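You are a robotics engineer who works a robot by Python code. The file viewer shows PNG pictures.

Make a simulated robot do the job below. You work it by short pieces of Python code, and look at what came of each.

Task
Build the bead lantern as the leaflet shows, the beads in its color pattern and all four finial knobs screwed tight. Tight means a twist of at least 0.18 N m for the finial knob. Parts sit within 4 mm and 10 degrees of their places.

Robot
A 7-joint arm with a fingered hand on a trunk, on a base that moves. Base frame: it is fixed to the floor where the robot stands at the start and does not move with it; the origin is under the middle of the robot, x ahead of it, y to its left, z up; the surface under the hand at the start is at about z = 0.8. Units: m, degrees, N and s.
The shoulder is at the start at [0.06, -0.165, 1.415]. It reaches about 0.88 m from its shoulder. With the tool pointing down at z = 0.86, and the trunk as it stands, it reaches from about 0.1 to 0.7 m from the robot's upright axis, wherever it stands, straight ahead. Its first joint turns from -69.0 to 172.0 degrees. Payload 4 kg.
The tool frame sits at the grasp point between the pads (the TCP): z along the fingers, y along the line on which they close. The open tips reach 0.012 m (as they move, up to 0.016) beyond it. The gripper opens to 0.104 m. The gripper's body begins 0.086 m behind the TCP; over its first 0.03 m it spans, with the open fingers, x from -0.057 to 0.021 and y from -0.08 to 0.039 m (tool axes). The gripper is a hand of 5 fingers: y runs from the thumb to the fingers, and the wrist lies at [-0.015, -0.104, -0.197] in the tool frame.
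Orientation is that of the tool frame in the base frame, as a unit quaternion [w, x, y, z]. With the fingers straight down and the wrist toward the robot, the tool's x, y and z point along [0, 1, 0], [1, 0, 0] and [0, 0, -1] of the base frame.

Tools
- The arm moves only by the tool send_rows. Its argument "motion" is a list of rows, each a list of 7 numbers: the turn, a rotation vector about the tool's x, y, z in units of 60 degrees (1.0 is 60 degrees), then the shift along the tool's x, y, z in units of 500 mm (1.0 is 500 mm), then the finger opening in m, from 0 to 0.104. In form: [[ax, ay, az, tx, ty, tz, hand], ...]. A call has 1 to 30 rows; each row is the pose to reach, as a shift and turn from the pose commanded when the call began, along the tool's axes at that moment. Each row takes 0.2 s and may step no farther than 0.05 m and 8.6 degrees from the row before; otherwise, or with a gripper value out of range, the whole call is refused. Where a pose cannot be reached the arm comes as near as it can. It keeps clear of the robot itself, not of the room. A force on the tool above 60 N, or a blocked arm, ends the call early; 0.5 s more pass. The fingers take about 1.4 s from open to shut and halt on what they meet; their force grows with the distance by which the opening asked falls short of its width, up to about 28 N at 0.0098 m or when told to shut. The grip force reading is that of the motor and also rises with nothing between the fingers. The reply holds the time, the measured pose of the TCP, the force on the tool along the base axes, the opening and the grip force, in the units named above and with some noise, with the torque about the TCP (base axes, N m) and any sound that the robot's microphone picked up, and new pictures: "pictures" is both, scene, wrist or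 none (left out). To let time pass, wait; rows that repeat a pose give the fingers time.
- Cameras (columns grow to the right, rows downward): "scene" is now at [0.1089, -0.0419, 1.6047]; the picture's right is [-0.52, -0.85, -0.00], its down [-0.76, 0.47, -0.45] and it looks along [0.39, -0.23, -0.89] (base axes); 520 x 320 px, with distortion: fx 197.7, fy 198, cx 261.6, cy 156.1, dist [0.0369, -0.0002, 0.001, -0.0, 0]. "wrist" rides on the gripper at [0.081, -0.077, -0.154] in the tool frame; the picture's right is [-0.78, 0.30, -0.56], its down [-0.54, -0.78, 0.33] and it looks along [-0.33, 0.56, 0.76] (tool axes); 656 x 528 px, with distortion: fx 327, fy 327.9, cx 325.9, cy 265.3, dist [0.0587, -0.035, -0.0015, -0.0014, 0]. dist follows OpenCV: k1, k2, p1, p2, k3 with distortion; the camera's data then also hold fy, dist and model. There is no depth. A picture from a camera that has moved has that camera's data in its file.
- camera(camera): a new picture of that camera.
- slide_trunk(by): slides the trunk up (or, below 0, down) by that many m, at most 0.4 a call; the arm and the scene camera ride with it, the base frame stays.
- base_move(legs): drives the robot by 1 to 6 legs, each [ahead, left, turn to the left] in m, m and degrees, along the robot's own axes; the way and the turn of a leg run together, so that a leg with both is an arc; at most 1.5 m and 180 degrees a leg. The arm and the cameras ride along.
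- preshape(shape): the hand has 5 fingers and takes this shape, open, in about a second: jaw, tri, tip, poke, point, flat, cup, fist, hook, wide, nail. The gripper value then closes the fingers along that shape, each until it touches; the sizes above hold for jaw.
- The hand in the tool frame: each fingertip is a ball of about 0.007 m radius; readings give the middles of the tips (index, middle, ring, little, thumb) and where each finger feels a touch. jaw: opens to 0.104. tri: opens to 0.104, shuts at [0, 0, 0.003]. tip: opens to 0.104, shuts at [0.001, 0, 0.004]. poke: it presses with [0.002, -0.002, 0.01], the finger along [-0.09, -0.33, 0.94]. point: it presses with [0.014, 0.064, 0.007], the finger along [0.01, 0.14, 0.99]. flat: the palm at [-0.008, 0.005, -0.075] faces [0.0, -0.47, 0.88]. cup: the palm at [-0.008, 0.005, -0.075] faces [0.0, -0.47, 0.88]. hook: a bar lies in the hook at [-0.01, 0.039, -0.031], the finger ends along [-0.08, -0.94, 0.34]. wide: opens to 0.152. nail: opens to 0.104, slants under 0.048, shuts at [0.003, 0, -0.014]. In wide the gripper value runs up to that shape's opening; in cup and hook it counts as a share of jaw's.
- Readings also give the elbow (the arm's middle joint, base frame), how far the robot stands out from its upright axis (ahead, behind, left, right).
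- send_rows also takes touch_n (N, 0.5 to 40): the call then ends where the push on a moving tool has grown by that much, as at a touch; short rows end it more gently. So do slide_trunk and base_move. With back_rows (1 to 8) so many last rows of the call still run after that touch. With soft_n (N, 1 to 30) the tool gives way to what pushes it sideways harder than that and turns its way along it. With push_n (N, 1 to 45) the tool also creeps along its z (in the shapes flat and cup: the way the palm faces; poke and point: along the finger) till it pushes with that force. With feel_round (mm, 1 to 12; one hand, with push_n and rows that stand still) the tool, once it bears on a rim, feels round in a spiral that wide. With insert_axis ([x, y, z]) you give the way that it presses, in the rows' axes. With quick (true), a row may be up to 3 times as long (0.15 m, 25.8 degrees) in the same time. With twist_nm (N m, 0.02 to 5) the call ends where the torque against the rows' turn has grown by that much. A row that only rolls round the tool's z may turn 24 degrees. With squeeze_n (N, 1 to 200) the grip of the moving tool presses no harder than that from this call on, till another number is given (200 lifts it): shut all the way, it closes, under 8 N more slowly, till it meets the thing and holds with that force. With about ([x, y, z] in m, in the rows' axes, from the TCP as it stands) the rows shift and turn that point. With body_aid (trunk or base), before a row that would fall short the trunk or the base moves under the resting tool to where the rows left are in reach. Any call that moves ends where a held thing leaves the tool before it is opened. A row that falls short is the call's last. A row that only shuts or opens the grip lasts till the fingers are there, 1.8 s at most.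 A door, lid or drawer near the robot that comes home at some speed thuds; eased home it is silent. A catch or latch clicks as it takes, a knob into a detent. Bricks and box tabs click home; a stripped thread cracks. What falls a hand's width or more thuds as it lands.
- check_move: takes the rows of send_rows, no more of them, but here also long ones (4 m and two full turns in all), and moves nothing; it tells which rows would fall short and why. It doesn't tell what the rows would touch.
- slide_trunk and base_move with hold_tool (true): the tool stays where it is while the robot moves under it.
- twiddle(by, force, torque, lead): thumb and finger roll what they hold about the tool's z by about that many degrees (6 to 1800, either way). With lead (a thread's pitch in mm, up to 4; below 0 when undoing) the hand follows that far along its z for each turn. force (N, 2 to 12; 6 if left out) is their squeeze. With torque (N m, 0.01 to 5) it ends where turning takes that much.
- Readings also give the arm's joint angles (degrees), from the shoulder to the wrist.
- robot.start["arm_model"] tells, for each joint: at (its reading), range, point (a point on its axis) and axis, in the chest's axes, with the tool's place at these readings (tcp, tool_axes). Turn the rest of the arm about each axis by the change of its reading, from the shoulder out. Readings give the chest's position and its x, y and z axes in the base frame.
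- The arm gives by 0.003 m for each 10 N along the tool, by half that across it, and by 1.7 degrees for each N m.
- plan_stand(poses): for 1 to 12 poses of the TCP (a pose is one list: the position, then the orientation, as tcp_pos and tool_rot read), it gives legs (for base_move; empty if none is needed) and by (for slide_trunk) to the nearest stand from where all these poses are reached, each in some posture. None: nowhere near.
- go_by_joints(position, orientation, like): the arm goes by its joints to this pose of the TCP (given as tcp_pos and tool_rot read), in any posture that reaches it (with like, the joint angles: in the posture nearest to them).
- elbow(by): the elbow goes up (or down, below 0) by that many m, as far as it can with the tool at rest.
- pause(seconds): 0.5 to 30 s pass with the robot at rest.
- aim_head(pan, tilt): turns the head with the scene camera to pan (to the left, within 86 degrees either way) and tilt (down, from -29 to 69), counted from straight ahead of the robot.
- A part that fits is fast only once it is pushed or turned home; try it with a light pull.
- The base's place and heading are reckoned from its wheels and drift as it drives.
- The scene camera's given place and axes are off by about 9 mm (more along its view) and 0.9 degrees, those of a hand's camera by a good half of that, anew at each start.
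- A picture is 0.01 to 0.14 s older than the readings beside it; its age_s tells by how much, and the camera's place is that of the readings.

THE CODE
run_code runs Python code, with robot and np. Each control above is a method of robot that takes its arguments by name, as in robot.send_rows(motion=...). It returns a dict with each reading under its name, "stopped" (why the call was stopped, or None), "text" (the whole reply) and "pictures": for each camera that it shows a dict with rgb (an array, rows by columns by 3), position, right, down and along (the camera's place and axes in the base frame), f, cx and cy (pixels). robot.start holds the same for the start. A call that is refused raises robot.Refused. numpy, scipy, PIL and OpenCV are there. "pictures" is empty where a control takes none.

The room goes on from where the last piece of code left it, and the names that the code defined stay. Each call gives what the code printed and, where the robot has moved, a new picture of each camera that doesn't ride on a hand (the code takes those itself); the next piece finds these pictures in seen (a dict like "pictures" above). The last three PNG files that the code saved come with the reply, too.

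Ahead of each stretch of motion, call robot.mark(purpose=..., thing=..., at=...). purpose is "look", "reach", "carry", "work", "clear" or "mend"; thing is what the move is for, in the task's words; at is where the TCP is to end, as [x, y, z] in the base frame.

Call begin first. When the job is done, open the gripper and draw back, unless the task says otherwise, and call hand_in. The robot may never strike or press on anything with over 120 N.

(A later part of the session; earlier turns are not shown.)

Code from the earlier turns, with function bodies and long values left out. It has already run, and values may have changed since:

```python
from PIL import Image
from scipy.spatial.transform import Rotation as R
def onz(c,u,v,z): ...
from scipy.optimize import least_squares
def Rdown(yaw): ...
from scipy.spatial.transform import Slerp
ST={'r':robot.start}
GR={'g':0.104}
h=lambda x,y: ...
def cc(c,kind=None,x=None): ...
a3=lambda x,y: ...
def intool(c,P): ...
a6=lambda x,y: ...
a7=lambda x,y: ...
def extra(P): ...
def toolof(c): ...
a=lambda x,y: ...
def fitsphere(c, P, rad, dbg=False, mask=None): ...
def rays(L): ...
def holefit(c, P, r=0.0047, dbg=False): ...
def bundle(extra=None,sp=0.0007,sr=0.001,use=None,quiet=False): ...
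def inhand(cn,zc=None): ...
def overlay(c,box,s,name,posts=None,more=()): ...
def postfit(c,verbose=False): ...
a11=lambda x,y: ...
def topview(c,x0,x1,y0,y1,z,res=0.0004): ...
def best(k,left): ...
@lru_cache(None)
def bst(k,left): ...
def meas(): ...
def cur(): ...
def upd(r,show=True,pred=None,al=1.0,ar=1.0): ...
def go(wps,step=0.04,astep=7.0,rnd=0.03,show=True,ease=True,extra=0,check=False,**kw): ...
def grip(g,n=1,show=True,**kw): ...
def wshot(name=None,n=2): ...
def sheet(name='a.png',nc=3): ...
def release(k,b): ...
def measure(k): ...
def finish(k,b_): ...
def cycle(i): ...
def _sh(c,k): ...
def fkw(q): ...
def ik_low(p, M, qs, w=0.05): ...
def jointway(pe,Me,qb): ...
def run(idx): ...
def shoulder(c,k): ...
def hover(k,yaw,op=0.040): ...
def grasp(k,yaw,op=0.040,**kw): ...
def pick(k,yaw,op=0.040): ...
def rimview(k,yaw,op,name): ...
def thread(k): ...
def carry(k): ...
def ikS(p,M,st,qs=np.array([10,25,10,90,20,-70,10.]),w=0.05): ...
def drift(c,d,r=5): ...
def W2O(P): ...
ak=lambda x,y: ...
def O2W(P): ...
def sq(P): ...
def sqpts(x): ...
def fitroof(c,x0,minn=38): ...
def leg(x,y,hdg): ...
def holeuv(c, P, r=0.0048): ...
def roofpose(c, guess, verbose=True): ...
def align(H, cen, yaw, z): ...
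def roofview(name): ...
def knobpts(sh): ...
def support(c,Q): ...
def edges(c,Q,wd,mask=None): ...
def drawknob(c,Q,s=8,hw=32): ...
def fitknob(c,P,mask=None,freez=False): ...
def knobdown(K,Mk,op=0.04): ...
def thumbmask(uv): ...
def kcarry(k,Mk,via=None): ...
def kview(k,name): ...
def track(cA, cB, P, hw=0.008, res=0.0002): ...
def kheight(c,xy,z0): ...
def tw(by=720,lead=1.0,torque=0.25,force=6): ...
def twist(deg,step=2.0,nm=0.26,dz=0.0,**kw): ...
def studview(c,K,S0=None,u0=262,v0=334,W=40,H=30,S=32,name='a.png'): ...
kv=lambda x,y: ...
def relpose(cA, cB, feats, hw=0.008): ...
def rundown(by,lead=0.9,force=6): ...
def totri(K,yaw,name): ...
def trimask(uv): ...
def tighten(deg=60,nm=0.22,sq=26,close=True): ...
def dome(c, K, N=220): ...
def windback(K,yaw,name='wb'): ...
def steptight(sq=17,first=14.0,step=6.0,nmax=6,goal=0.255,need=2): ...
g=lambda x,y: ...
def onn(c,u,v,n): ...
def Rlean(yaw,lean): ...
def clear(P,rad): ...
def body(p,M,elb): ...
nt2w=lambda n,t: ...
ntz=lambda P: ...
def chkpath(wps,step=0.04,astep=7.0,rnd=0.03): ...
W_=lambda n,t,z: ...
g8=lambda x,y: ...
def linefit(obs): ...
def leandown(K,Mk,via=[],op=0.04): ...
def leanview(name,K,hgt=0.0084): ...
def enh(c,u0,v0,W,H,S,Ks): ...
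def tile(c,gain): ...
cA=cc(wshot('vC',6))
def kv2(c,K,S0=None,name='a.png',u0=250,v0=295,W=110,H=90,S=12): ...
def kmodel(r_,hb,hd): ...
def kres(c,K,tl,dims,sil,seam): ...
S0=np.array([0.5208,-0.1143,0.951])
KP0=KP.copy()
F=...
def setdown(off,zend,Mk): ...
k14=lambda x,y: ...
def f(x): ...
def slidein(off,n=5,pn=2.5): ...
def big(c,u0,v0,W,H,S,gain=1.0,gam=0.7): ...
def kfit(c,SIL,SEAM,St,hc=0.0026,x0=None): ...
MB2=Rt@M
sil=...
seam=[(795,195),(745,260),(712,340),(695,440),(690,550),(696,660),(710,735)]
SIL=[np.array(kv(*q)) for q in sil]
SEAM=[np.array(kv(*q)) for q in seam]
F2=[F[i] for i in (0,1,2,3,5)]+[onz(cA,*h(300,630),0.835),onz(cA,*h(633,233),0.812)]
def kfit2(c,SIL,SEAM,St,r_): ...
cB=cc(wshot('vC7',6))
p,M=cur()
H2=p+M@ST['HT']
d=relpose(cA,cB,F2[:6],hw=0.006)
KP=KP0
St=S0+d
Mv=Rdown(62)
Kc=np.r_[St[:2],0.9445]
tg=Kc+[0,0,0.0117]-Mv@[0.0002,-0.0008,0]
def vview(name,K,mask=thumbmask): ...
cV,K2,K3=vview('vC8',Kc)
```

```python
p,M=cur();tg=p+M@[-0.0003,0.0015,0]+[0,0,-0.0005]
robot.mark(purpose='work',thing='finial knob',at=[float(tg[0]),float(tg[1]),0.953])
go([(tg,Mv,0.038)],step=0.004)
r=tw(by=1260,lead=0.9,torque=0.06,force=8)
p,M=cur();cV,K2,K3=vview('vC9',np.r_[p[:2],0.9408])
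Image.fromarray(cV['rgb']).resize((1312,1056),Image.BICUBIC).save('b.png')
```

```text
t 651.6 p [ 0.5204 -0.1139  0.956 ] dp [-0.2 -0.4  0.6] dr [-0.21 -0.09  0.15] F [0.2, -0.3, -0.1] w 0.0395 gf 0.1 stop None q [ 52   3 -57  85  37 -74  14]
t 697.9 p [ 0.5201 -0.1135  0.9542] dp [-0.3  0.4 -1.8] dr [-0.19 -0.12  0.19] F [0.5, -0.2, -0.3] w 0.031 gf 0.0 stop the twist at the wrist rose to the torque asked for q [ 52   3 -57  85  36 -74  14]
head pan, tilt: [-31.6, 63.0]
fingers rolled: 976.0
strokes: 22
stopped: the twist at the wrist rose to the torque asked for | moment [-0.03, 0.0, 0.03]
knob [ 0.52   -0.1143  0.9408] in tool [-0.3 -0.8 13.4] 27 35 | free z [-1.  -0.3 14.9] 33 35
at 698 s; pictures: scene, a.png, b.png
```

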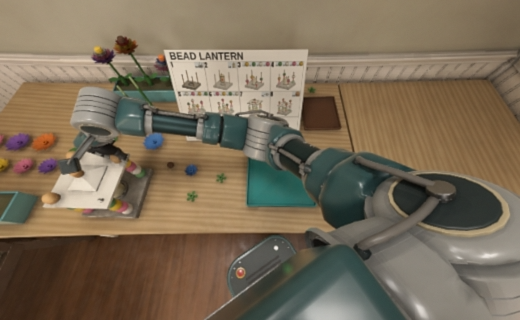

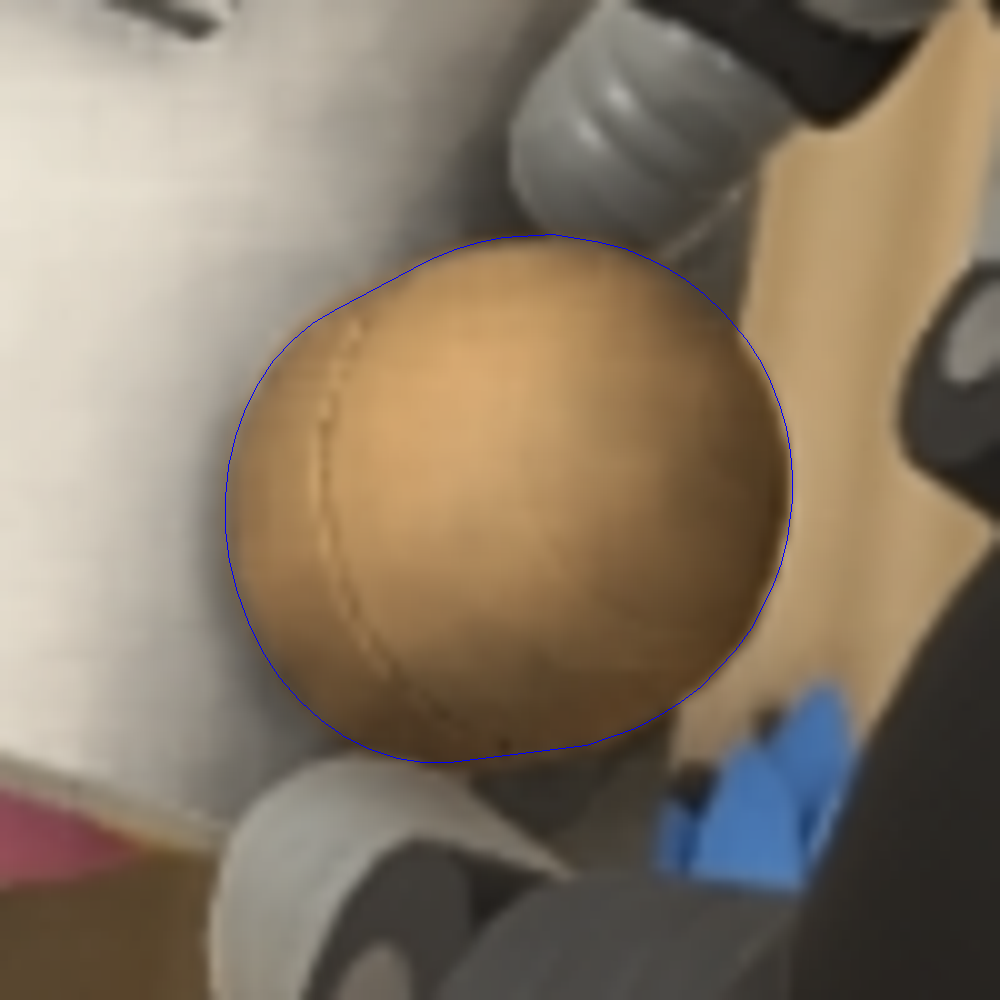

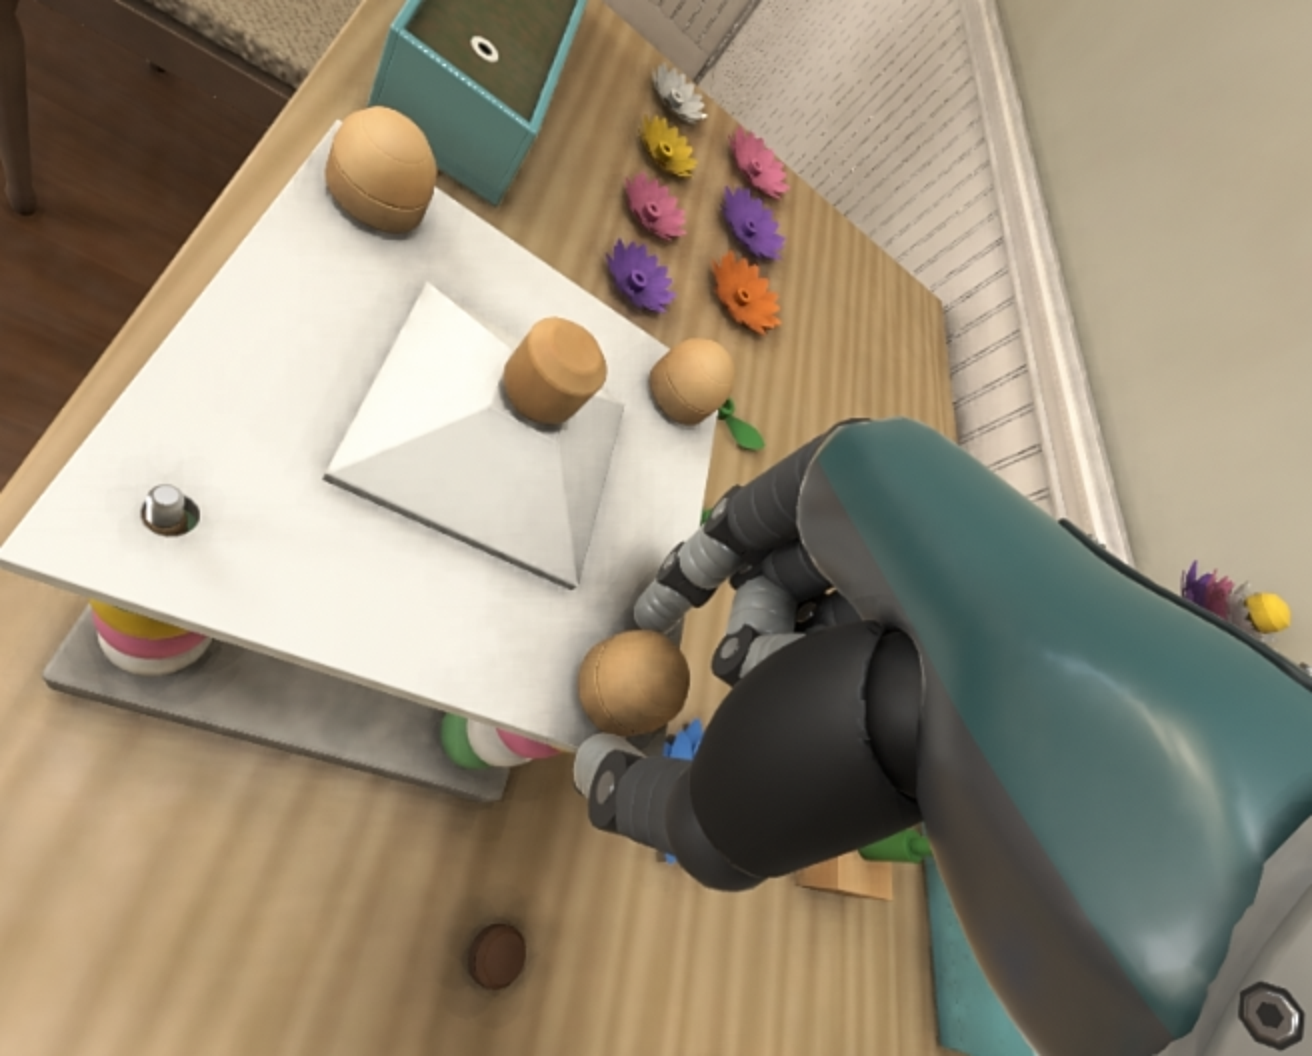

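```python
Kc=np.array([0.520,-0.1143,0.9405])
def totri(K,yaw,name,bias=0.0006):
    Mk=Rdown(yaw);p,M=cur();tg=np.r_[K[:2],K[2]+0.0125]-Mk[:,0]*bias
    robot.mark(purpose='reach',thing='finial knob',at=[float(v) for v in tg])
    go([(p+[0,0,0.010],M,0.04),(tg+[0,0,0.024],Mk,0.06)],step=0.02,astep=7.5,rnd=0.004,check=True)
    r=robot.preshape(shape='tri');GR['g']=0.104;upd(r,al=0.4,ar=0.35)
    go([(tg+[0,0,0.016],Mk,0.046),(tg,Mk,0.038)],step=0.005,rnd=0.002)
    return vview(name,K,trimask)
cT,K2,K3=totri(Kc,66,'triC')
print(robot.check_move(motion=[[0,0,a/60,0,0,0,0.038] for a in range(10,100,10)])['text'],ST['r']['fingertips'])
```

```text
t 699.1 p [ 0.5203 -0.1148  0.977 ] dp [-0.7 -0.6 -0. ] dr [ 0.21  0.41 -0.32] F [0.7, 0.1, -0.1] w 0.0579 gf 0.1 stop None q [ 54   3 -56  85  42 -76   9]
t 700.0 p [ 0.52   -0.1149  0.9769] dp [-0.7 -0.3 -0.2] dr [ 0.14  0.28 -0.21] F [0.7, -0.9, -0.3] w 0.0993 gf 0.1 stop None q [ 54   3 -56  85  42 -76   9]
t 701.7 p [ 0.5208 -0.1145  0.953 ] dp [ 0.6  0.2 -0.1] dr [ 0.22 -0.02 -0.3 ] F [0.1, 0.3, 0.1] w 0.0393 gf 0.2 stop None q [ 52   3 -57  84  40 -73   8]
knob [ 0.5193 -0.1148  0.9405] in tool [ 1.2 -0.8 12.5] 44 58 | free z [ 1.1 -0.7 12.8] 46 58
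every row is in reach
fingertips at the last pose, as now bent (base frame): [[0.547, -0.116, 0.95], [0.541, -0.133, 0.949], [0.504, -0.134, 1.009], [0.498, -0.143, 1.015], [0.495, -0.103, 0.95]] [[0.0093, 0.0251, 0.0029], [-0.0083, 0.026, 0.004], [-0.0249, -0.0067, -0.0567], [-0.0357, -0.009, -0.0623], [0.0005, -0.0286, 0.0032]]
at 702 s; pictures: scene, a.png
```

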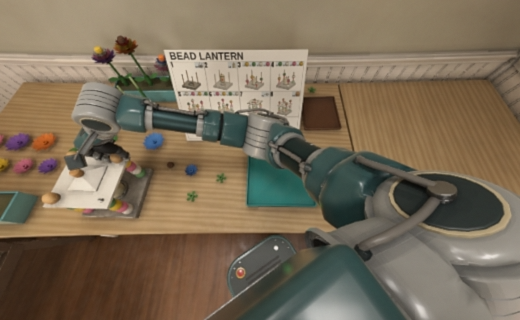

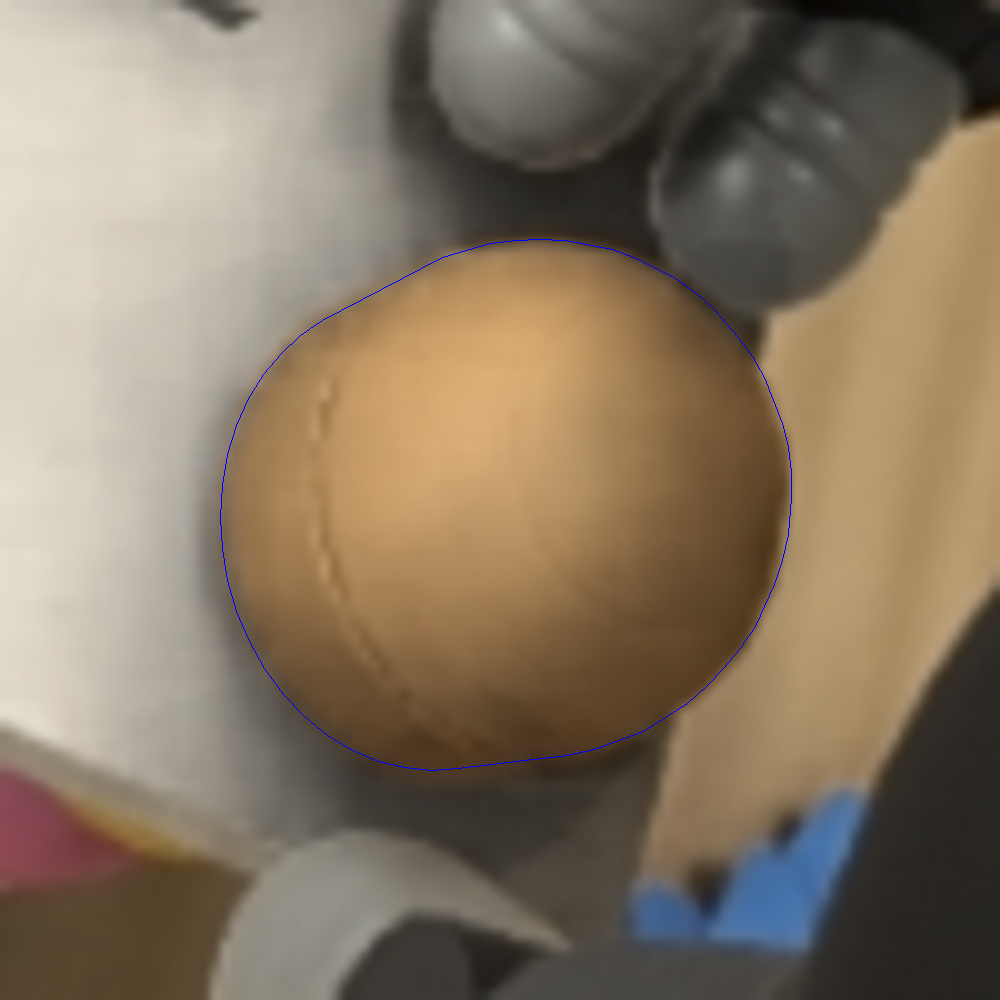

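```python
def steptight(ab,sq=17.5,total=88):
    p,M=cur();robot.mark(purpose='work',thing='finial knob',at=[float(v) for v in p])
    r=robot.send_rows(motion=[[0,0,0,0,0,0,0.0]],squeeze_n=sq);GR['g']=0.0;rs=[r];f0=np.array(r['fingertips']);why='range used';ms=[];done=0;ang=[0]
    while done<total-3:
        a_=16 if not ms else (13 if ms[-1]<0.12 else 9 if ms[-1]<0.175 else 6);a_=min(a_,total-done);n=max(2,int(np.ceil(a_/3.5)))
        r=robot.send_rows(motion=[[0,0,float(a_*(j+1)/n/60),0,0,0,0.0] for j in range(n)],about=[float(ab[0]),float(ab[1]),0.0]);rs.append(r);done+=a_;ang.append(done)
        f=np.array(r['fingertips'])-f0;ms.append(r['moment'][2]);Fn=np.hypot(*r['ft_force'][:2])
        if r['stopped']: why='stopped';break
        if ms[-1]>=0.25 or (len(ms)>=2 and np.mean(ms[-2:])>=0.22) or (len(ms)>=3 and np.mean(ms[-3:])>=0.21): why='twist';break
        if abs(f[4,0])>0.0045 or abs(f[0,0])>0.0045: why='lag';break
        if Fn>6: why='side force';break
    r2=robot.send_rows(motion=[[0,0,0,0,0,0,0.038]]);GR['g']=0.038;rs.append(r2);ang.append(done)
    for a_,r in zip(ang,rs):
        f=np.array(r['fingertips'])*1000;q_=r['tool_rot'];Ft=R.from_quat(q_[1:]+q_[:1]).as_matrix().T@r['ft_force']
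        print(a_,r['clock'],'Mz',r['moment'][2],'Ftool',Ft.round(1),'w',r['grip_width'],'I',f[0],'M',f[1],'T',f[4],r['tcp_pos'],r['stopped'],[l for l in r['text'].split('\n') if 'sound' in l or 'heard' in l])
    print(why);upd(r2,al=0.6,ar=1.0);return rs
rs=steptight([0.0008,-0.0005])
cT,K2,K3=vview('tC1',K2,trimask)
Image.fromarray(cT['rgb']).resize((1312,1056),Image.BICUBIC).save('b.png')
```

```text
0 703.8 Mz -0.05 Ftool [-1.1  0.   0.3] w 0.0179 I [ 7.3 16.3  3.4] M [-8.8 15.1  5. ] T [  0.5 -18.9   2.9] [0.5208, -0.1146, 0.9524] None []
16 705.1 Mz 0.1 Ftool [-1.  -4.9 -0.4] w 0.0178 I [ 8.6 14.6  4.4] M [-8.8 15.1  5. ] T [ -2.8 -19.2   3.1] [0.5212, -0.1147, 0.9525] None []
29 706.1 Mz 0.11 Ftool [-2.3 -3.9 -0.4] w 0.0175 I [ 8.6 16.2  3. ] M [-8.8 15.1  5. ] T [ -1.  -19.3   2.9] [0.5208, -0.1166, 0.9525] None []
42 707.2 Mz 0.09 Ftool [-3.2 -1.6 -1.9] w 0.0175 I [ 8.6 16.2  3. ] M [-8.8 15.1  5. ] T [ -1.  -19.3   2.9] [0.5204, -0.1169, 0.9524] None []
55 708.4 Mz 0.15 Ftool [-4.1 -0.5 -0.2] w 0.0175 I [ 8.6 16.2  3. ] M [-8.8 15.1  5. ] T [ -1.3 -18.2   3.1] [0.5203, -0.1147, 0.9547] None []
64 709.4 Mz 0.16 Ftool [-4.8 -0.4  0.3] w 0.0175 I [ 8.6 16.2  3. ] M [-8.8 15.1  5. ] T [ -0.2 -18.    2.7] [0.5199, -0.1151, 0.9546] None []
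73 710.6 Mz 0.13 Ftool [-5.2 -1.9  0.2] w 0.0174 I [ 8.6 16.2  3. ] M [-8.8 15.1  5. ] T [ -0.2 -18.    2.7] [0.5199, -0.115, 0.9547] None []
82 711.5 Mz 0.2 Ftool [-3.6 -0.2 -0.5] w 0.0173 I [ 9.8 16.   3.8] M [-8.8 15.1  5. ] T [ -0.6 -17.7   2.8] [0.5199, -0.1148, 0.9547] None []
88 712.2 Mz 0.18 Ftool [-3.6  0.4  0.3] w 0.0171 I [ 9.8 16.   3.8] M [-8.8 15.1  5. ] T [ -0.6 -17.7   2.8] [0.5202, -0.1153, 0.9527] None []
88 715.0 Mz -0.01 Ftool [-0.2  0.3 -0.6] w 0.0365 I [ 9.3 26.4  3.7] M [-8.9 25.6  3.4] T [  0.3 -27.2   3.2] [0.5199, -0.1165, 0.9525] None []
range used
t 715.0 p [ 0.5201 -0.1155  0.953 ] dp [-1.2 -1.7  0.1] dr [-0.05 -0.31 88.07] F [0.2, -0.3, 0.6] w 0.0365 gf 0.1 stop None q [  69  -12  -82   68   31 -107  108]
knob [ 0.5193 -0.1129  0.9405] in tool [ 2.2 -1.8 12.5] 42 60 | free z [ 1.5 -1.2 13.9] 48 60
at 715 s; pictures: scene, a.png, b.png
```

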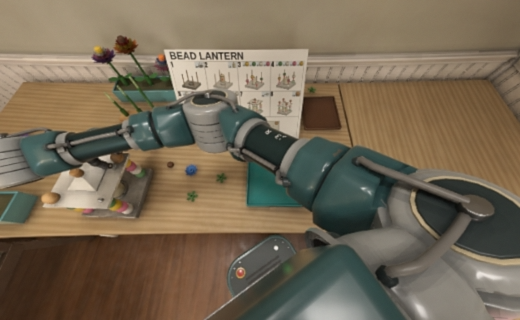

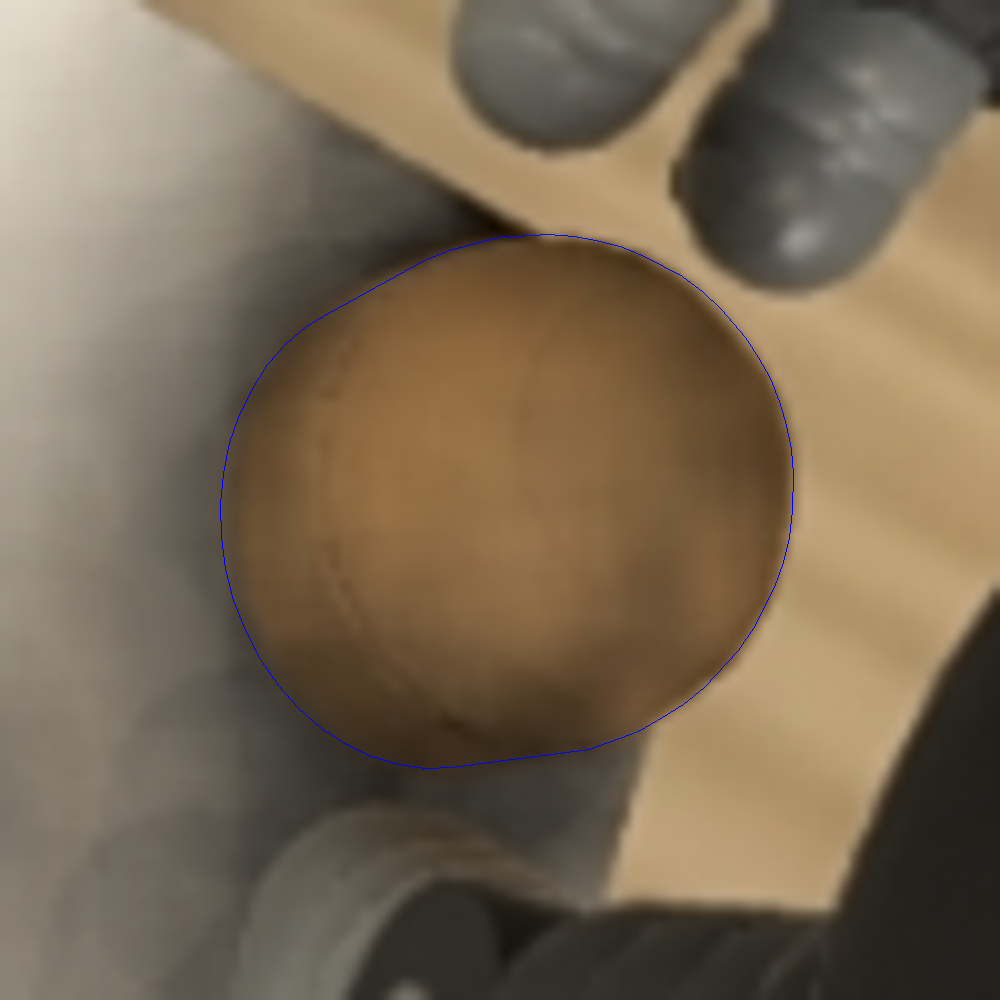

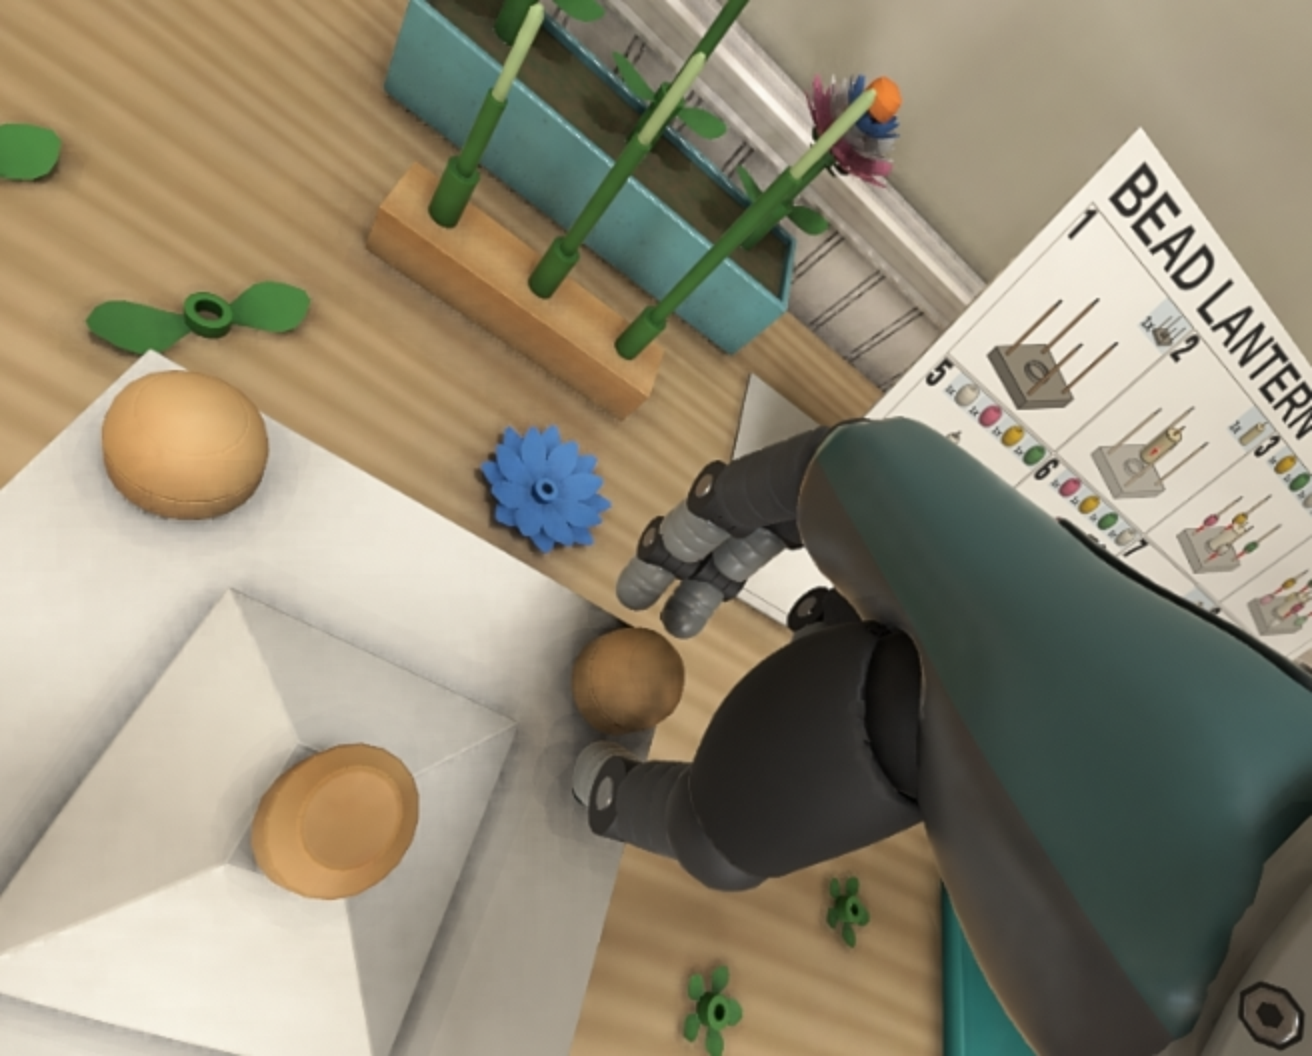

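```python
def windback(K,yaw,name,bias=0.0008):
    Mk=Rdown(yaw);tg=np.r_[K[:2],K[2]+0.0125]-Mk[:,0]*bias;robot.mark(purpose='reach',thing='finial knob',at=[float(v) for v in tg])
    go([(tg,Mk,0.038)],astep=8,rnd=0.001,check=True)
    return vview(name,K,trimask)
cT,K2,K3=windback(np.array([0.5192,-0.1142,0.9405]),66,'wbC')
```

```text
t 718.4 p [ 0.5197 -0.1145  0.9531] dp [-0.5  0.1  0.3] dr [-0.17  0.14  0.07] F [-0.6, 0.1, 0.0] w 0.0365 gf 0.1 stop None q [ 78  10 -92  84  61 -51  30]
knob [ 0.5205 -0.1147  0.9405] in tool [-0.7  0.1 12.6] 43 56 | free z [-0.8  0.2 12.8] 46 56
at 718 s; pictures: scene, a.png
```

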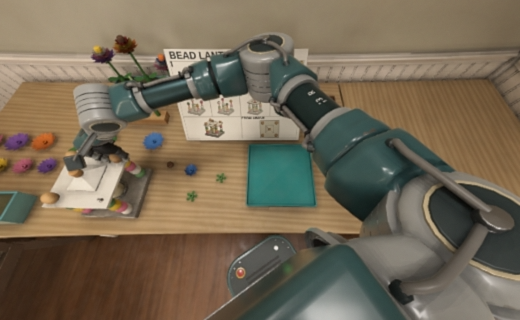

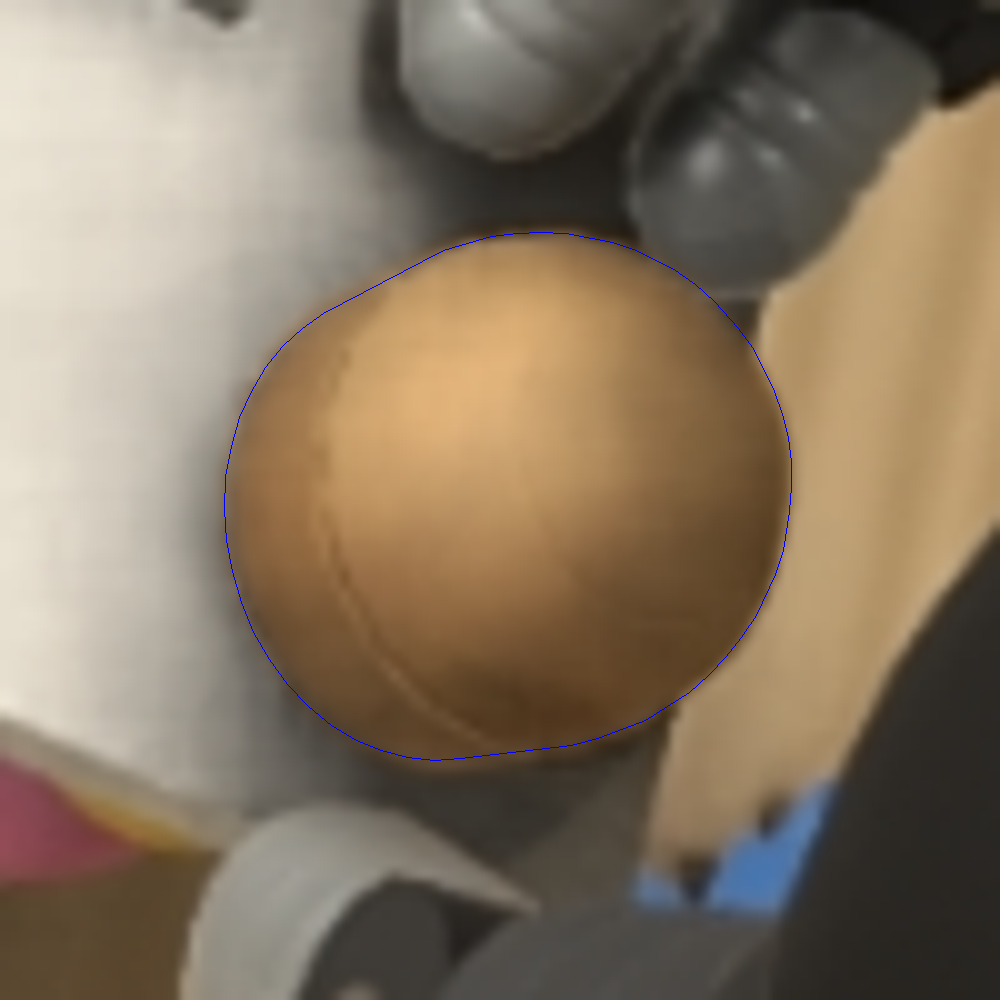

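```python
print(ntz(np.array(ST['r']['elbow'])))
p,M=cur();go([(p+M@[-0.0016,0.0003,0],Rdown(66),0.038)],step=0.004)
cT,K2,K3=vview('wbC2',K2,trimask);ab=intool(cT,K2)
def steptight(ab,sq=18,total=76,g3=0.225):
    p,M=cur();robot.mark(purpose='work',thing='finial knob',at=[float(v) for v in p])
    r=robot.send_rows(motion=[[0,0,0,0,0,0,0.0]],squeeze_n=sq);GR['g']=0.0;rs=[r];f0=np.array(r['fingertips']);why='range used';ms=[];done=0;ang=[0]
    while done<total-3:
        a_=18 if not ms else (16 if ms[-1]<0.13 and done>25 else 9 if ms[-1]<0.2 else 7);a_=min(a_,total-done);n=max(2,int(np.ceil(a_/3.6)))
        r=robot.send_rows(motion=[[0,0,float(a_*(j+1)/n/60),0,0,0,0.0] for j in range(n)],about=[float(ab[0]),float(ab[1]),0.0]);rs.append(r);done+=a_;ang.append(done)
        f=np.array(r['fingertips'])-f0;ms.append(r['moment'][2]);Fn=np.hypot(*r['ft_force'][:2])
        if r['stopped']: why='stopped';break
        if ms[-1]>=g3+0.05 or (len(ms)>=2 and np.mean(ms[-2:])>=g3+0.017) or (len(ms)>=3 and np.mean(ms[-3:])>=g3): why='twist';break
        if f[4,0]>0.0028 or f[4,0]<-0.005 or abs(f[0,0])>0.0045: why='lag';break
        if Fn>6.3: why='side force';break
    r2=robot.send_rows(motion=[[0,0,0,0,0,0,0.038]]);GR['g']=0.038;rs.append(r2);ang.append(done)
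    for a_,r in zip(ang,rs):
        f=np.array(r['fingertips'])*1000;q_=r['tool_rot'];Ft=R.from_quat(q_[1:]+q_[:1]).as_matrix().T@r['ft_force']
        print(a_,r['clock'],'Mz',r['moment'][2],'Ftool',Ft.round(1),'w',r['grip_width'],'I',f[0],'M',f[1],'T',f[4],r['tcp_pos'],r['stopped'],[l for l in r['text'].split('\n') if 'sound' in l or 'heard' in l])
    print(why);upd(r2,al=0.6,ar=1.0);return rs
assert -0.0002<ab[0]<0.0018 and abs(ab[1])<0.0015
rs=steptight(ab*0.7)
cT,K2,K3=vview('tC2',K2,trimask)
Image.fromarray(cT['rgb']).resize((1312,1056),Image.BICUBIC).save('b.png')
```

```text
[ 0.601 -0.366  1.185]
t 718.8 p [ 0.5213 -0.1144  0.9528] dp [ 0.   1.4 -0.8] dr [-0.13  0.12  0.09] F [0.3, -0.3, 0.5] w 0.0365 gf 0.1 stop None q [ 78  10 -92  84  61 -51  29]
knob [ 0.5209 -0.1152  0.9405] in tool [ 0.  -1.  12.3] 41 57 | free z [ 0.  -0.9 12.4] 42 57
0 720.3 Mz 0.01 Ftool [ 1.6 -1.7  0.9] w 0.0183 I [ 9.3 16.2  4. ] M [-8.5 15.   4.2] T [ -0.2 -18.7   3.5] [0.5195, -0.1149, 0.9512] None []
18 721.7 Mz 0.13 Ftool [ 0.1 -2.2 -0.2] w 0.0183 I [ 9.3 16.2  4. ] M [-8.5 15.   4.2] T [ -3.  -18.8   2.8] [0.5199, -0.1153, 0.9512] None []
27 722.5 Mz 0.11 Ftool [-1.4 -1.6  0.2] w 0.0175 I [ 9.3 16.2  4. ] M [-8.6 12.7  2.8] T [ -2.2 -18.6   2.9] [0.5223, -0.1163, 0.9531] None []
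43 723.9 Mz 0.16 Ftool [-9.9 -2.1 -1.3] w 0.0166 I [ 7.8 16.7  4.5] M [-8.9 10.3  2.2] T [ -2.4 -16.8   1.4] [0.5237, -0.1189, 0.9525] None []
43 726.2 Mz 0.0 Ftool [ 0.  -0.3 -0.4] w 0.0397 I [ 9.1 25.3  4.3] M [-9.1 26.   3.9] T [  0.  -27.8   3.5] [0.5247, -0.1181, 0.9515] None []
side force
t 726.2 p [ 0.5244 -0.1185  0.9517] dp [ 3.1 -4.1 -1.1] dr [ 0.   -0.2  42.91] F [-0.3, -0.1, 0.4] w 0.0397 gf 0.0 stop None q [ 75   3 -91  85  39 -78  79]
knob [ 0.52   -0.1143  0.9405] in tool [ 5.6 -2.4 11.2] 37 60 | free z [ 5.2 -2.2 11.9] 39 60
at 726 s; pictures: scene, a.png, b.png
```

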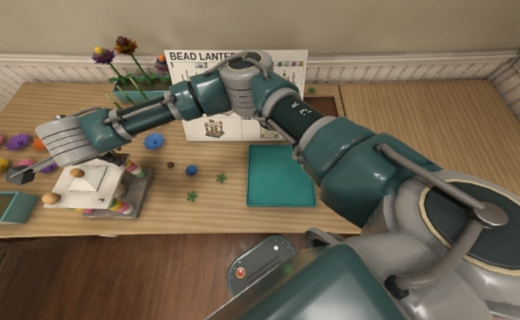

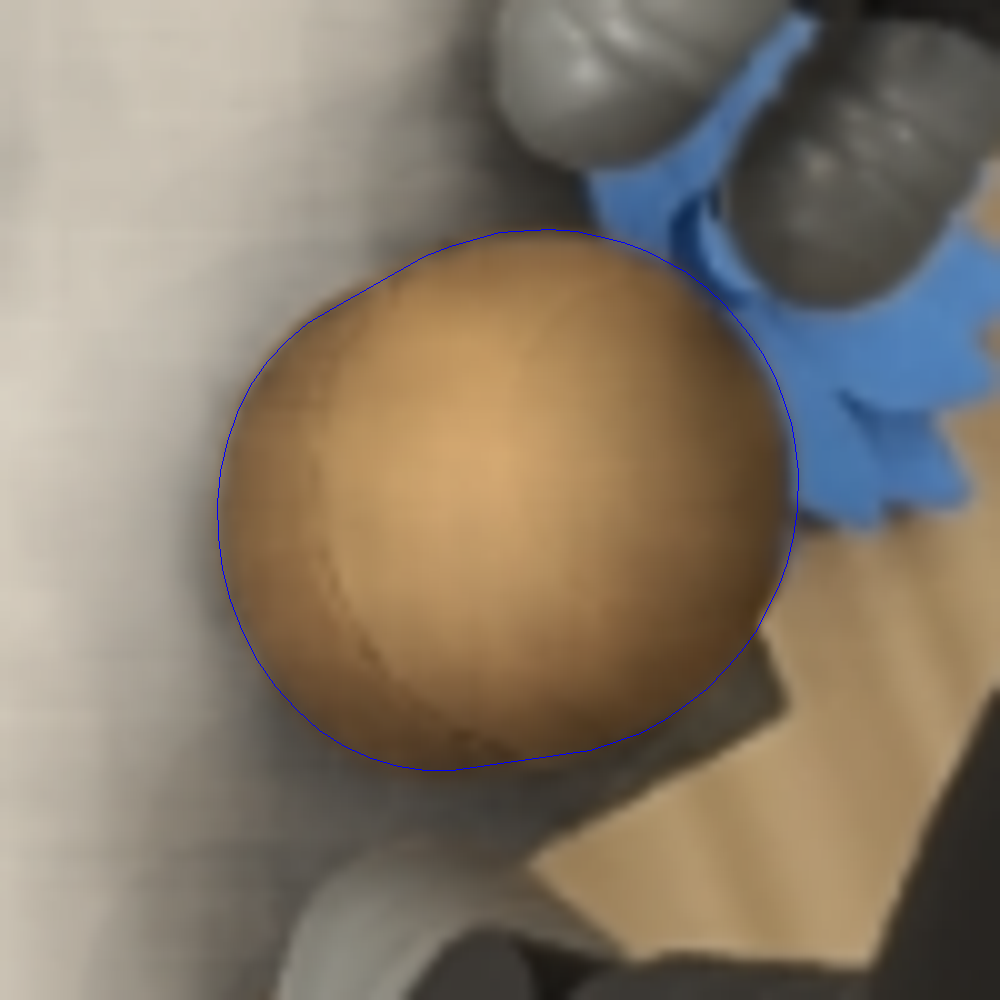

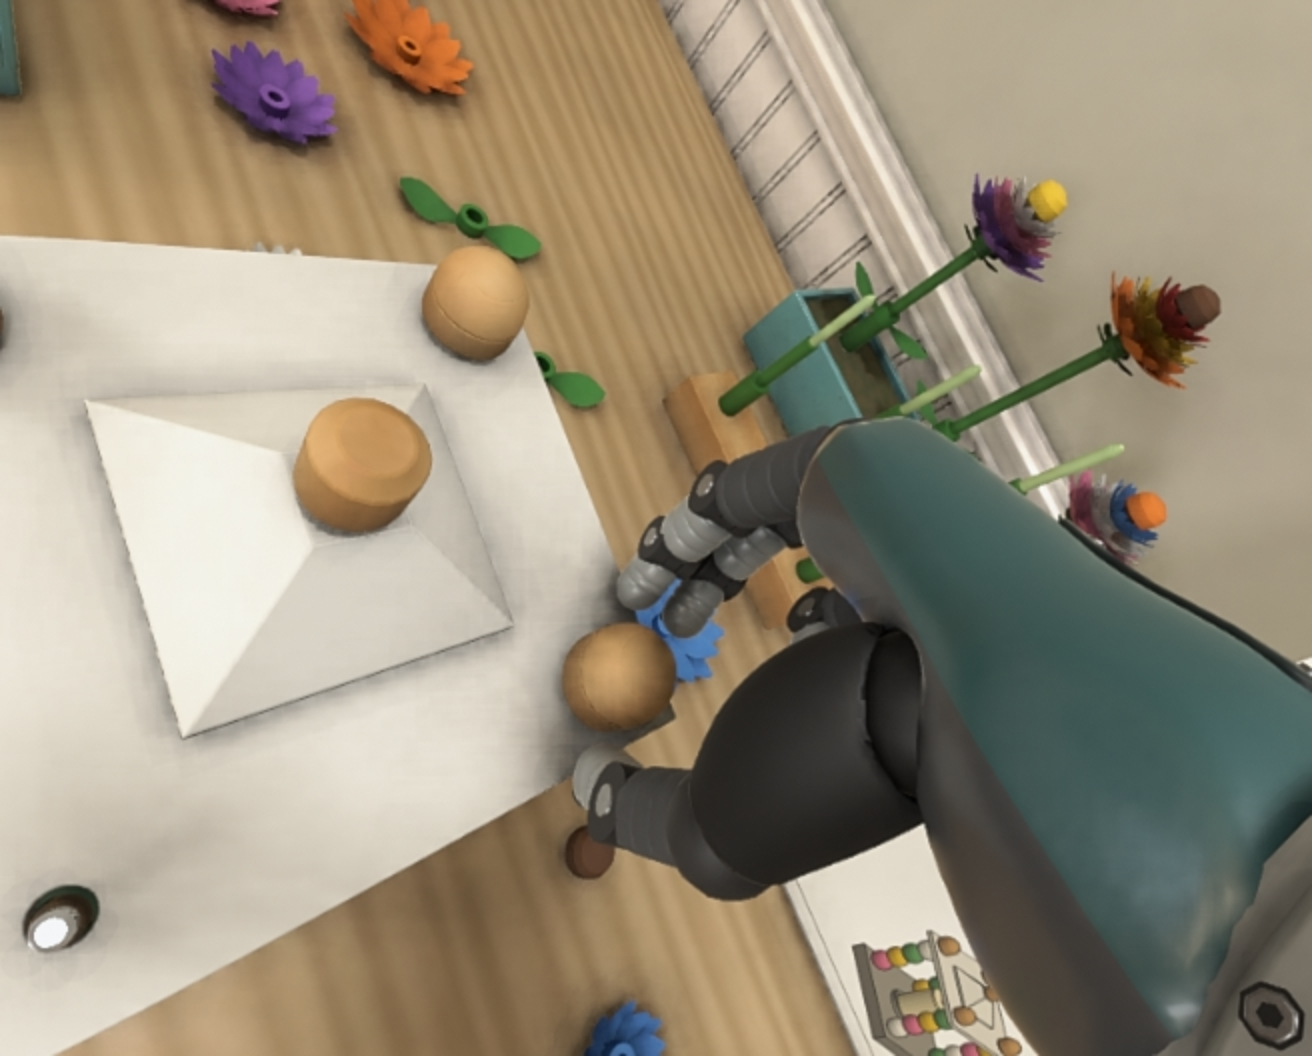

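```python
Kc=np.array([0.5202,-0.1143,0.9405]);Mk=Rdown(60);tg=np.r_[Kc[:2],0.9535];p,M=cur()
robot.mark(purpose='mend',thing='finial knob',at=[float(v) for v in tg])
go([(tg+[0,0,0.001],Rdown(32),0.046),(tg,Mk,0.046)],astep=7,rnd=0.001,check=True)
r=robot.elbow(by=-0.12);upd(r);print(r['elbow'])
cT,K2,K3=vview('wbC3',Kc,trimask)
```

```text
t 728.2 p [ 0.5176 -0.1104  0.9549] dp [-2.6  3.9  1.4] dr [-0.42  0.26 -0.03] F [0.5, 0.0, 0.3] w 0.0452 gf 0.1 stop None q [ 77  10 -91  85  55 -54  39]
t 729.4 p [ 0.5168 -0.1092  0.9554] dp [-0.8  1.1  0.4] dr [-0.13  0.26  0.03] F [0.2, 0.6, -1.2] w 0.0452 gf 0.0 stop None q [ 54   4 -61  85  38 -72  19]
[0.4049, -0.5115, 1.0644]
knob [ 0.5201 -0.1129  0.9405] in tool [-4.8 -1.6 14.8] 35 52 | free z [-4.9 -1.6 14.9] 35 52
at 729 s; pictures: scene, a.png
```

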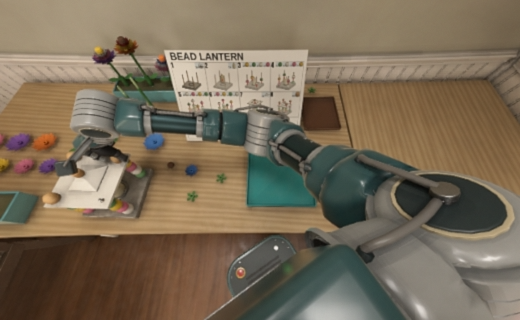

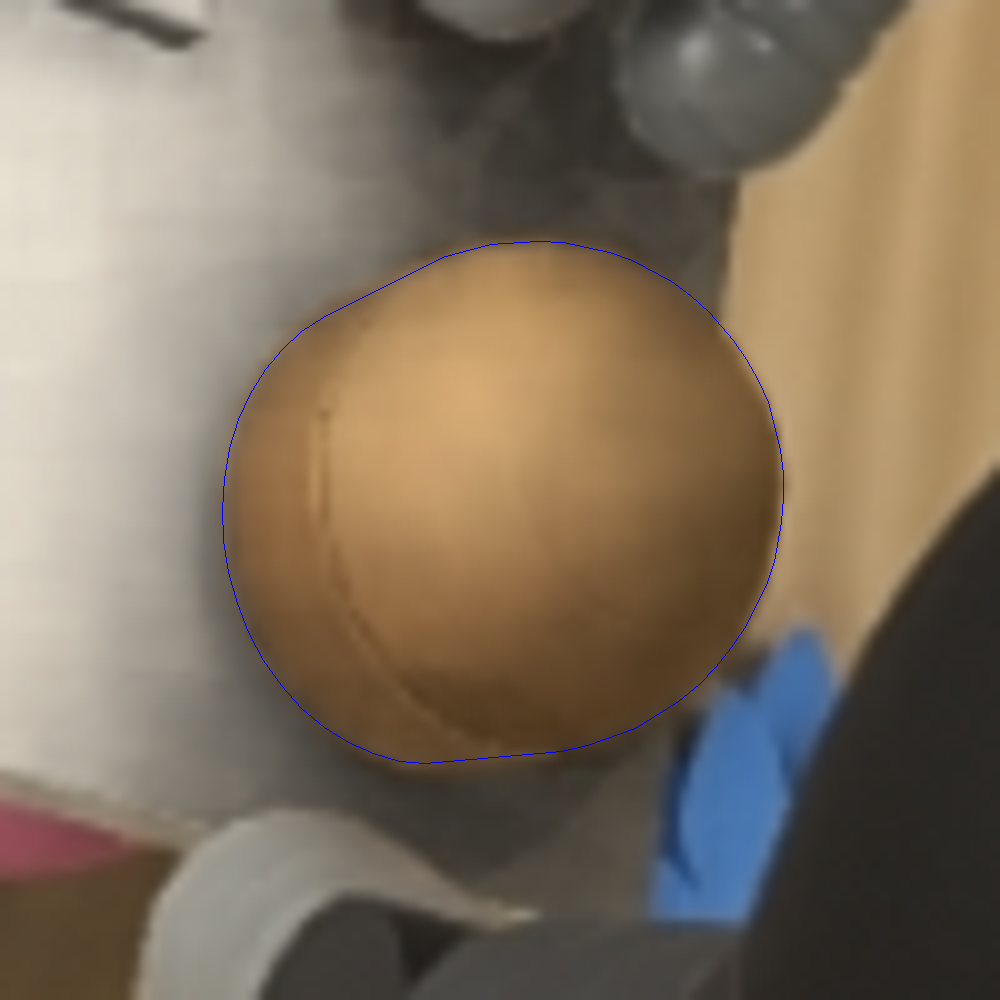

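```python
p,M=cur();tg=p+[0.0028,-0.0029,-0.0022]
robot.mark(purpose='reach',thing='finial knob',at=[float(v) for v in tg])
go([(tg,Rdown(52),0.038)],astep=3.5,rnd=0.001)
cT,K2,K3=vview('wbC4',K2,trimask);print(ST['r']['tcp_pos'])
```

```text
t 730.7 p [ 0.5196 -0.1126  0.9527] dp [ 0.2 -1.3 -1.3] dr [ 0.5  -0.01 -0.  ] F [-0.3, 0.5, 0.6] w 0.0354 gf 0.0 stop None q [ 53   3 -61  86  32 -76  28]
knob [ 0.52   -0.1132  0.9405] in tool [-0.6 -0.3 12.2] 43 56 | free z [-0.6 -0.3 12.1] 43 56
[0.5199, -0.1129, 0.9509]
at 731 s; pictures: scene, a.png
```

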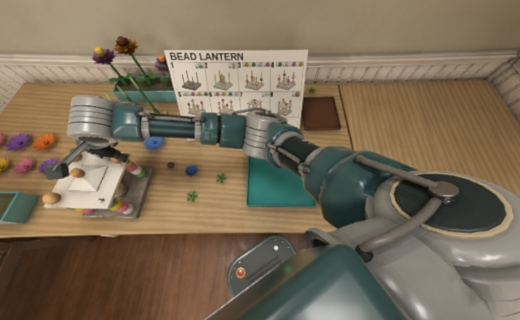

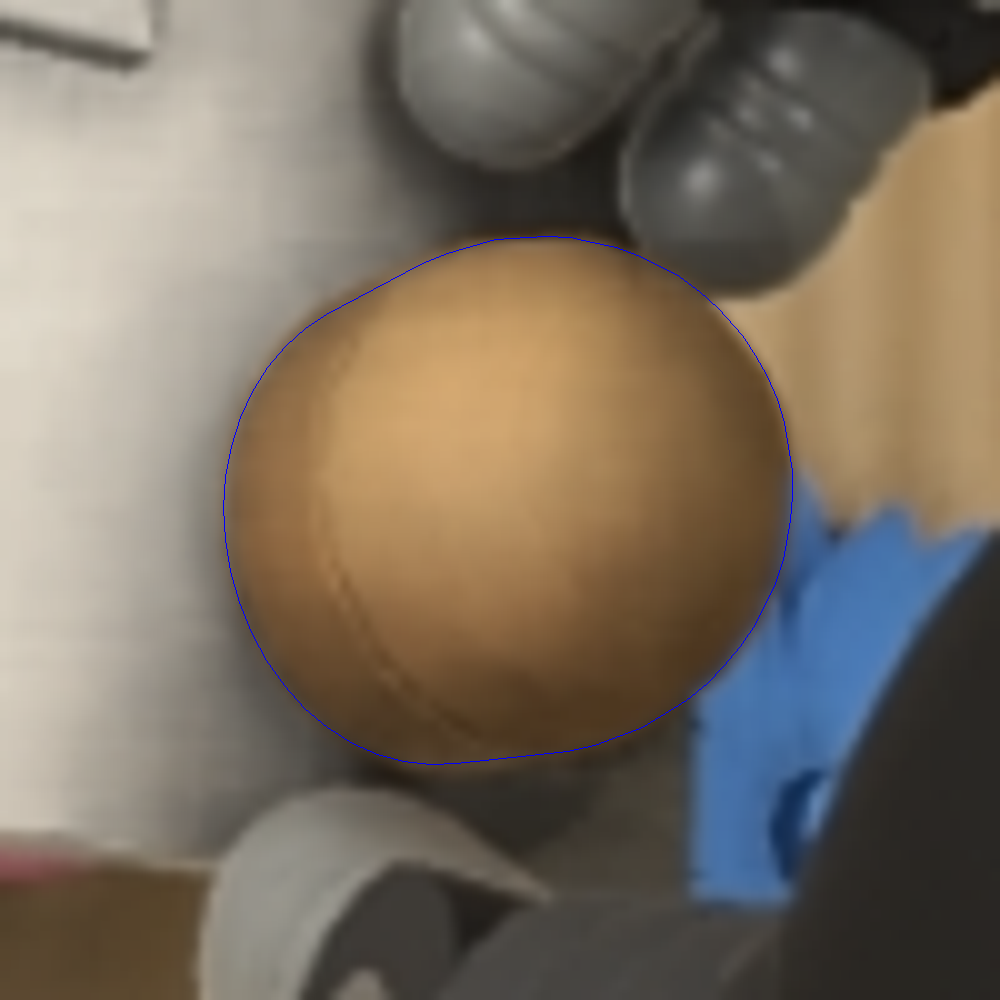

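```python
def steptight(k0,sq=19,total=64,g3=0.215,first=12):
    p,M=cur();robot.mark(purpose='work',thing='finial knob',at=[float(v) for v in p]);pa=np.array(ST['r']['tcp_pos'])
    r=robot.send_rows(motion=[[0,0,0,0,0,0,0.0]],squeeze_n=sq);GR['g']=0.0;rs=[r];f0=np.array(r['fingertips']);why='range used';ms=[];done=0;info=[(0,np.round(k0[:2]*1000,1))]
    pref=(pa+np.array(r['tcp_pos'])+p)/3;Kw=pref+M@np.r_[k0[:2],0];sh=np.zeros(2);kf=np.array(k0[:2],float)
    while done<total-3:
        a_=first if not ms else (12 if ms[-1]<0.12 and done>28 else 8 if ms[-1]<0.18 else 6);a_=min(a_,total-done);n=max(2,int(np.ceil(a_/4)))
        r=robot.send_rows(motion=[[0,0,float(a_*(j+1)/n/60),float(sh[0]*(j+1)/n/0.5),float(sh[1]*(j+1)/n/0.5),0,0.0] for j in range(n)]);rs.append(r);done+=a_
        ft=np.array(r['fingertips']);f=ft-f0;ms.append(r['moment'][2]);Fn=np.hypot(*r['ft_force'][:2]);q_=r['tool_rot'];Mi=R.from_quat(q_[1:]+q_[:1]).as_matrix()
        km=(Mi.T@(Kw-r['tcp_pos']))[:2];kx=(ft[0,1]-ft[1,1]+0.0002)/1.1+(ft[0,0]+ft[1,0])/2;km[0]=0.55*km[0]+0.45*kx
        kf=0.3*(kf-sh)+0.7*km;e_=kf-[0.0003,0];sh=np.clip(np.sign(e_)*np.maximum(0,np.abs(e_)-0.0005)*0.9,-0.0015,0.0015);info.append((done,np.round(kf*1000,1)))
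        if r['stopped']: why='stopped';break
        if ms[-1]>=g3+0.05 or (len(ms)>=2 and np.mean(ms[-2:])>=g3+0.015) or (len(ms)>=3 and np.mean(ms[-3:])>=g3): why='twist';break
        if f[4,0]>0.0028 or f[4,0]<-0.005 or abs(f[0,0])>0.0045: why='lag';break
        if Fn>6.3 or abs(kf[0])>0.0036: why='side force';break
    r2=robot.send_rows(motion=[[0,0,0,0,0,0,0.038]]);GR['g']=0.038;rs.append(r2);info.append(info[-1])
    for a_,r in zip(info,rs):
        f=np.array(r['fingertips'])*1000;q_=r['tool_rot'];Ft=R.from_quat(q_[1:]+q_[:1]).as_matrix().T@r['ft_force']
        print(*a_,r['clock'],'Mz',r['moment'][2],'Ftool',Ft.round(1),'w',r['grip_width'],'I',f[0],'M',f[1],'T',f[4],r['tcp_pos'],r['stopped'],[l for l in r['text'].split('\n') if 'sound' in l or 'heard' in l])
    print(why);upd(r2,al=0.6,ar=1.0);return rs
rs=steptight(intool(cT,K2))
cT,K2,K3=vview('tC3',K2,trimask)
```

```text
0 [-0.6 -0.3] 732.0 Mz 0.01 Ftool [-0.   0.8  0.5] w 0.0128 I [ 8.8 12.1  4.7] M [-8.6 12.1  3.7] T [ -0.2 -17.4   2.6] [0.5204, -0.1131, 0.9512] None []
12 [0.9 0.4] 733.3 Mz -0.02 Ftool [-2.1  0.1  0.8] w 0.0086 I [11.1 11.   4.6] M [-9.5 10.3  4.2] T [ -4.8 -14.9   2. ] [0.5208, -0.1152, 0.9526] None []
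20 [ 4.3 -1.3] 734.5 Mz 0.02 Ftool [-6.1  3.7 -0.5] w 0.0051 I [8.1 9.7 4. ] M [-10.5   3.4   0.1] T [-8.9 -4.5 -0.1] [0.5255, -0.118, 0.9533] None []
20 [ 4.3 -1.3] 737.7 Mz 0.21 Ftool [-4.8  5.7 -3.8] w 0.0437 I [ 8.7 25.9  4.1] M [-8.9 26.   3.9] T [ -1.  -34.2   4.2] [0.5288, -0.1151, 0.9544] None []
lag
t 737.7 p [ 0.5285 -0.1138  0.955 ] dp [ 8.8 -1.2  2.3] dr [-0.13  0.01 19.87] F [7.4, -1.0, 3.8] w 0.0437 gf 0.1 stop None q [ 52  -1 -61  85  18 -85  46]
knob [ 0.52   -0.1146  0.9405] in tool [ 3.9 -7.6 14.5] 17 60 | free z [ 5. -8. 12.] 22 60
at 738 s; pictures: scene, a.png
```

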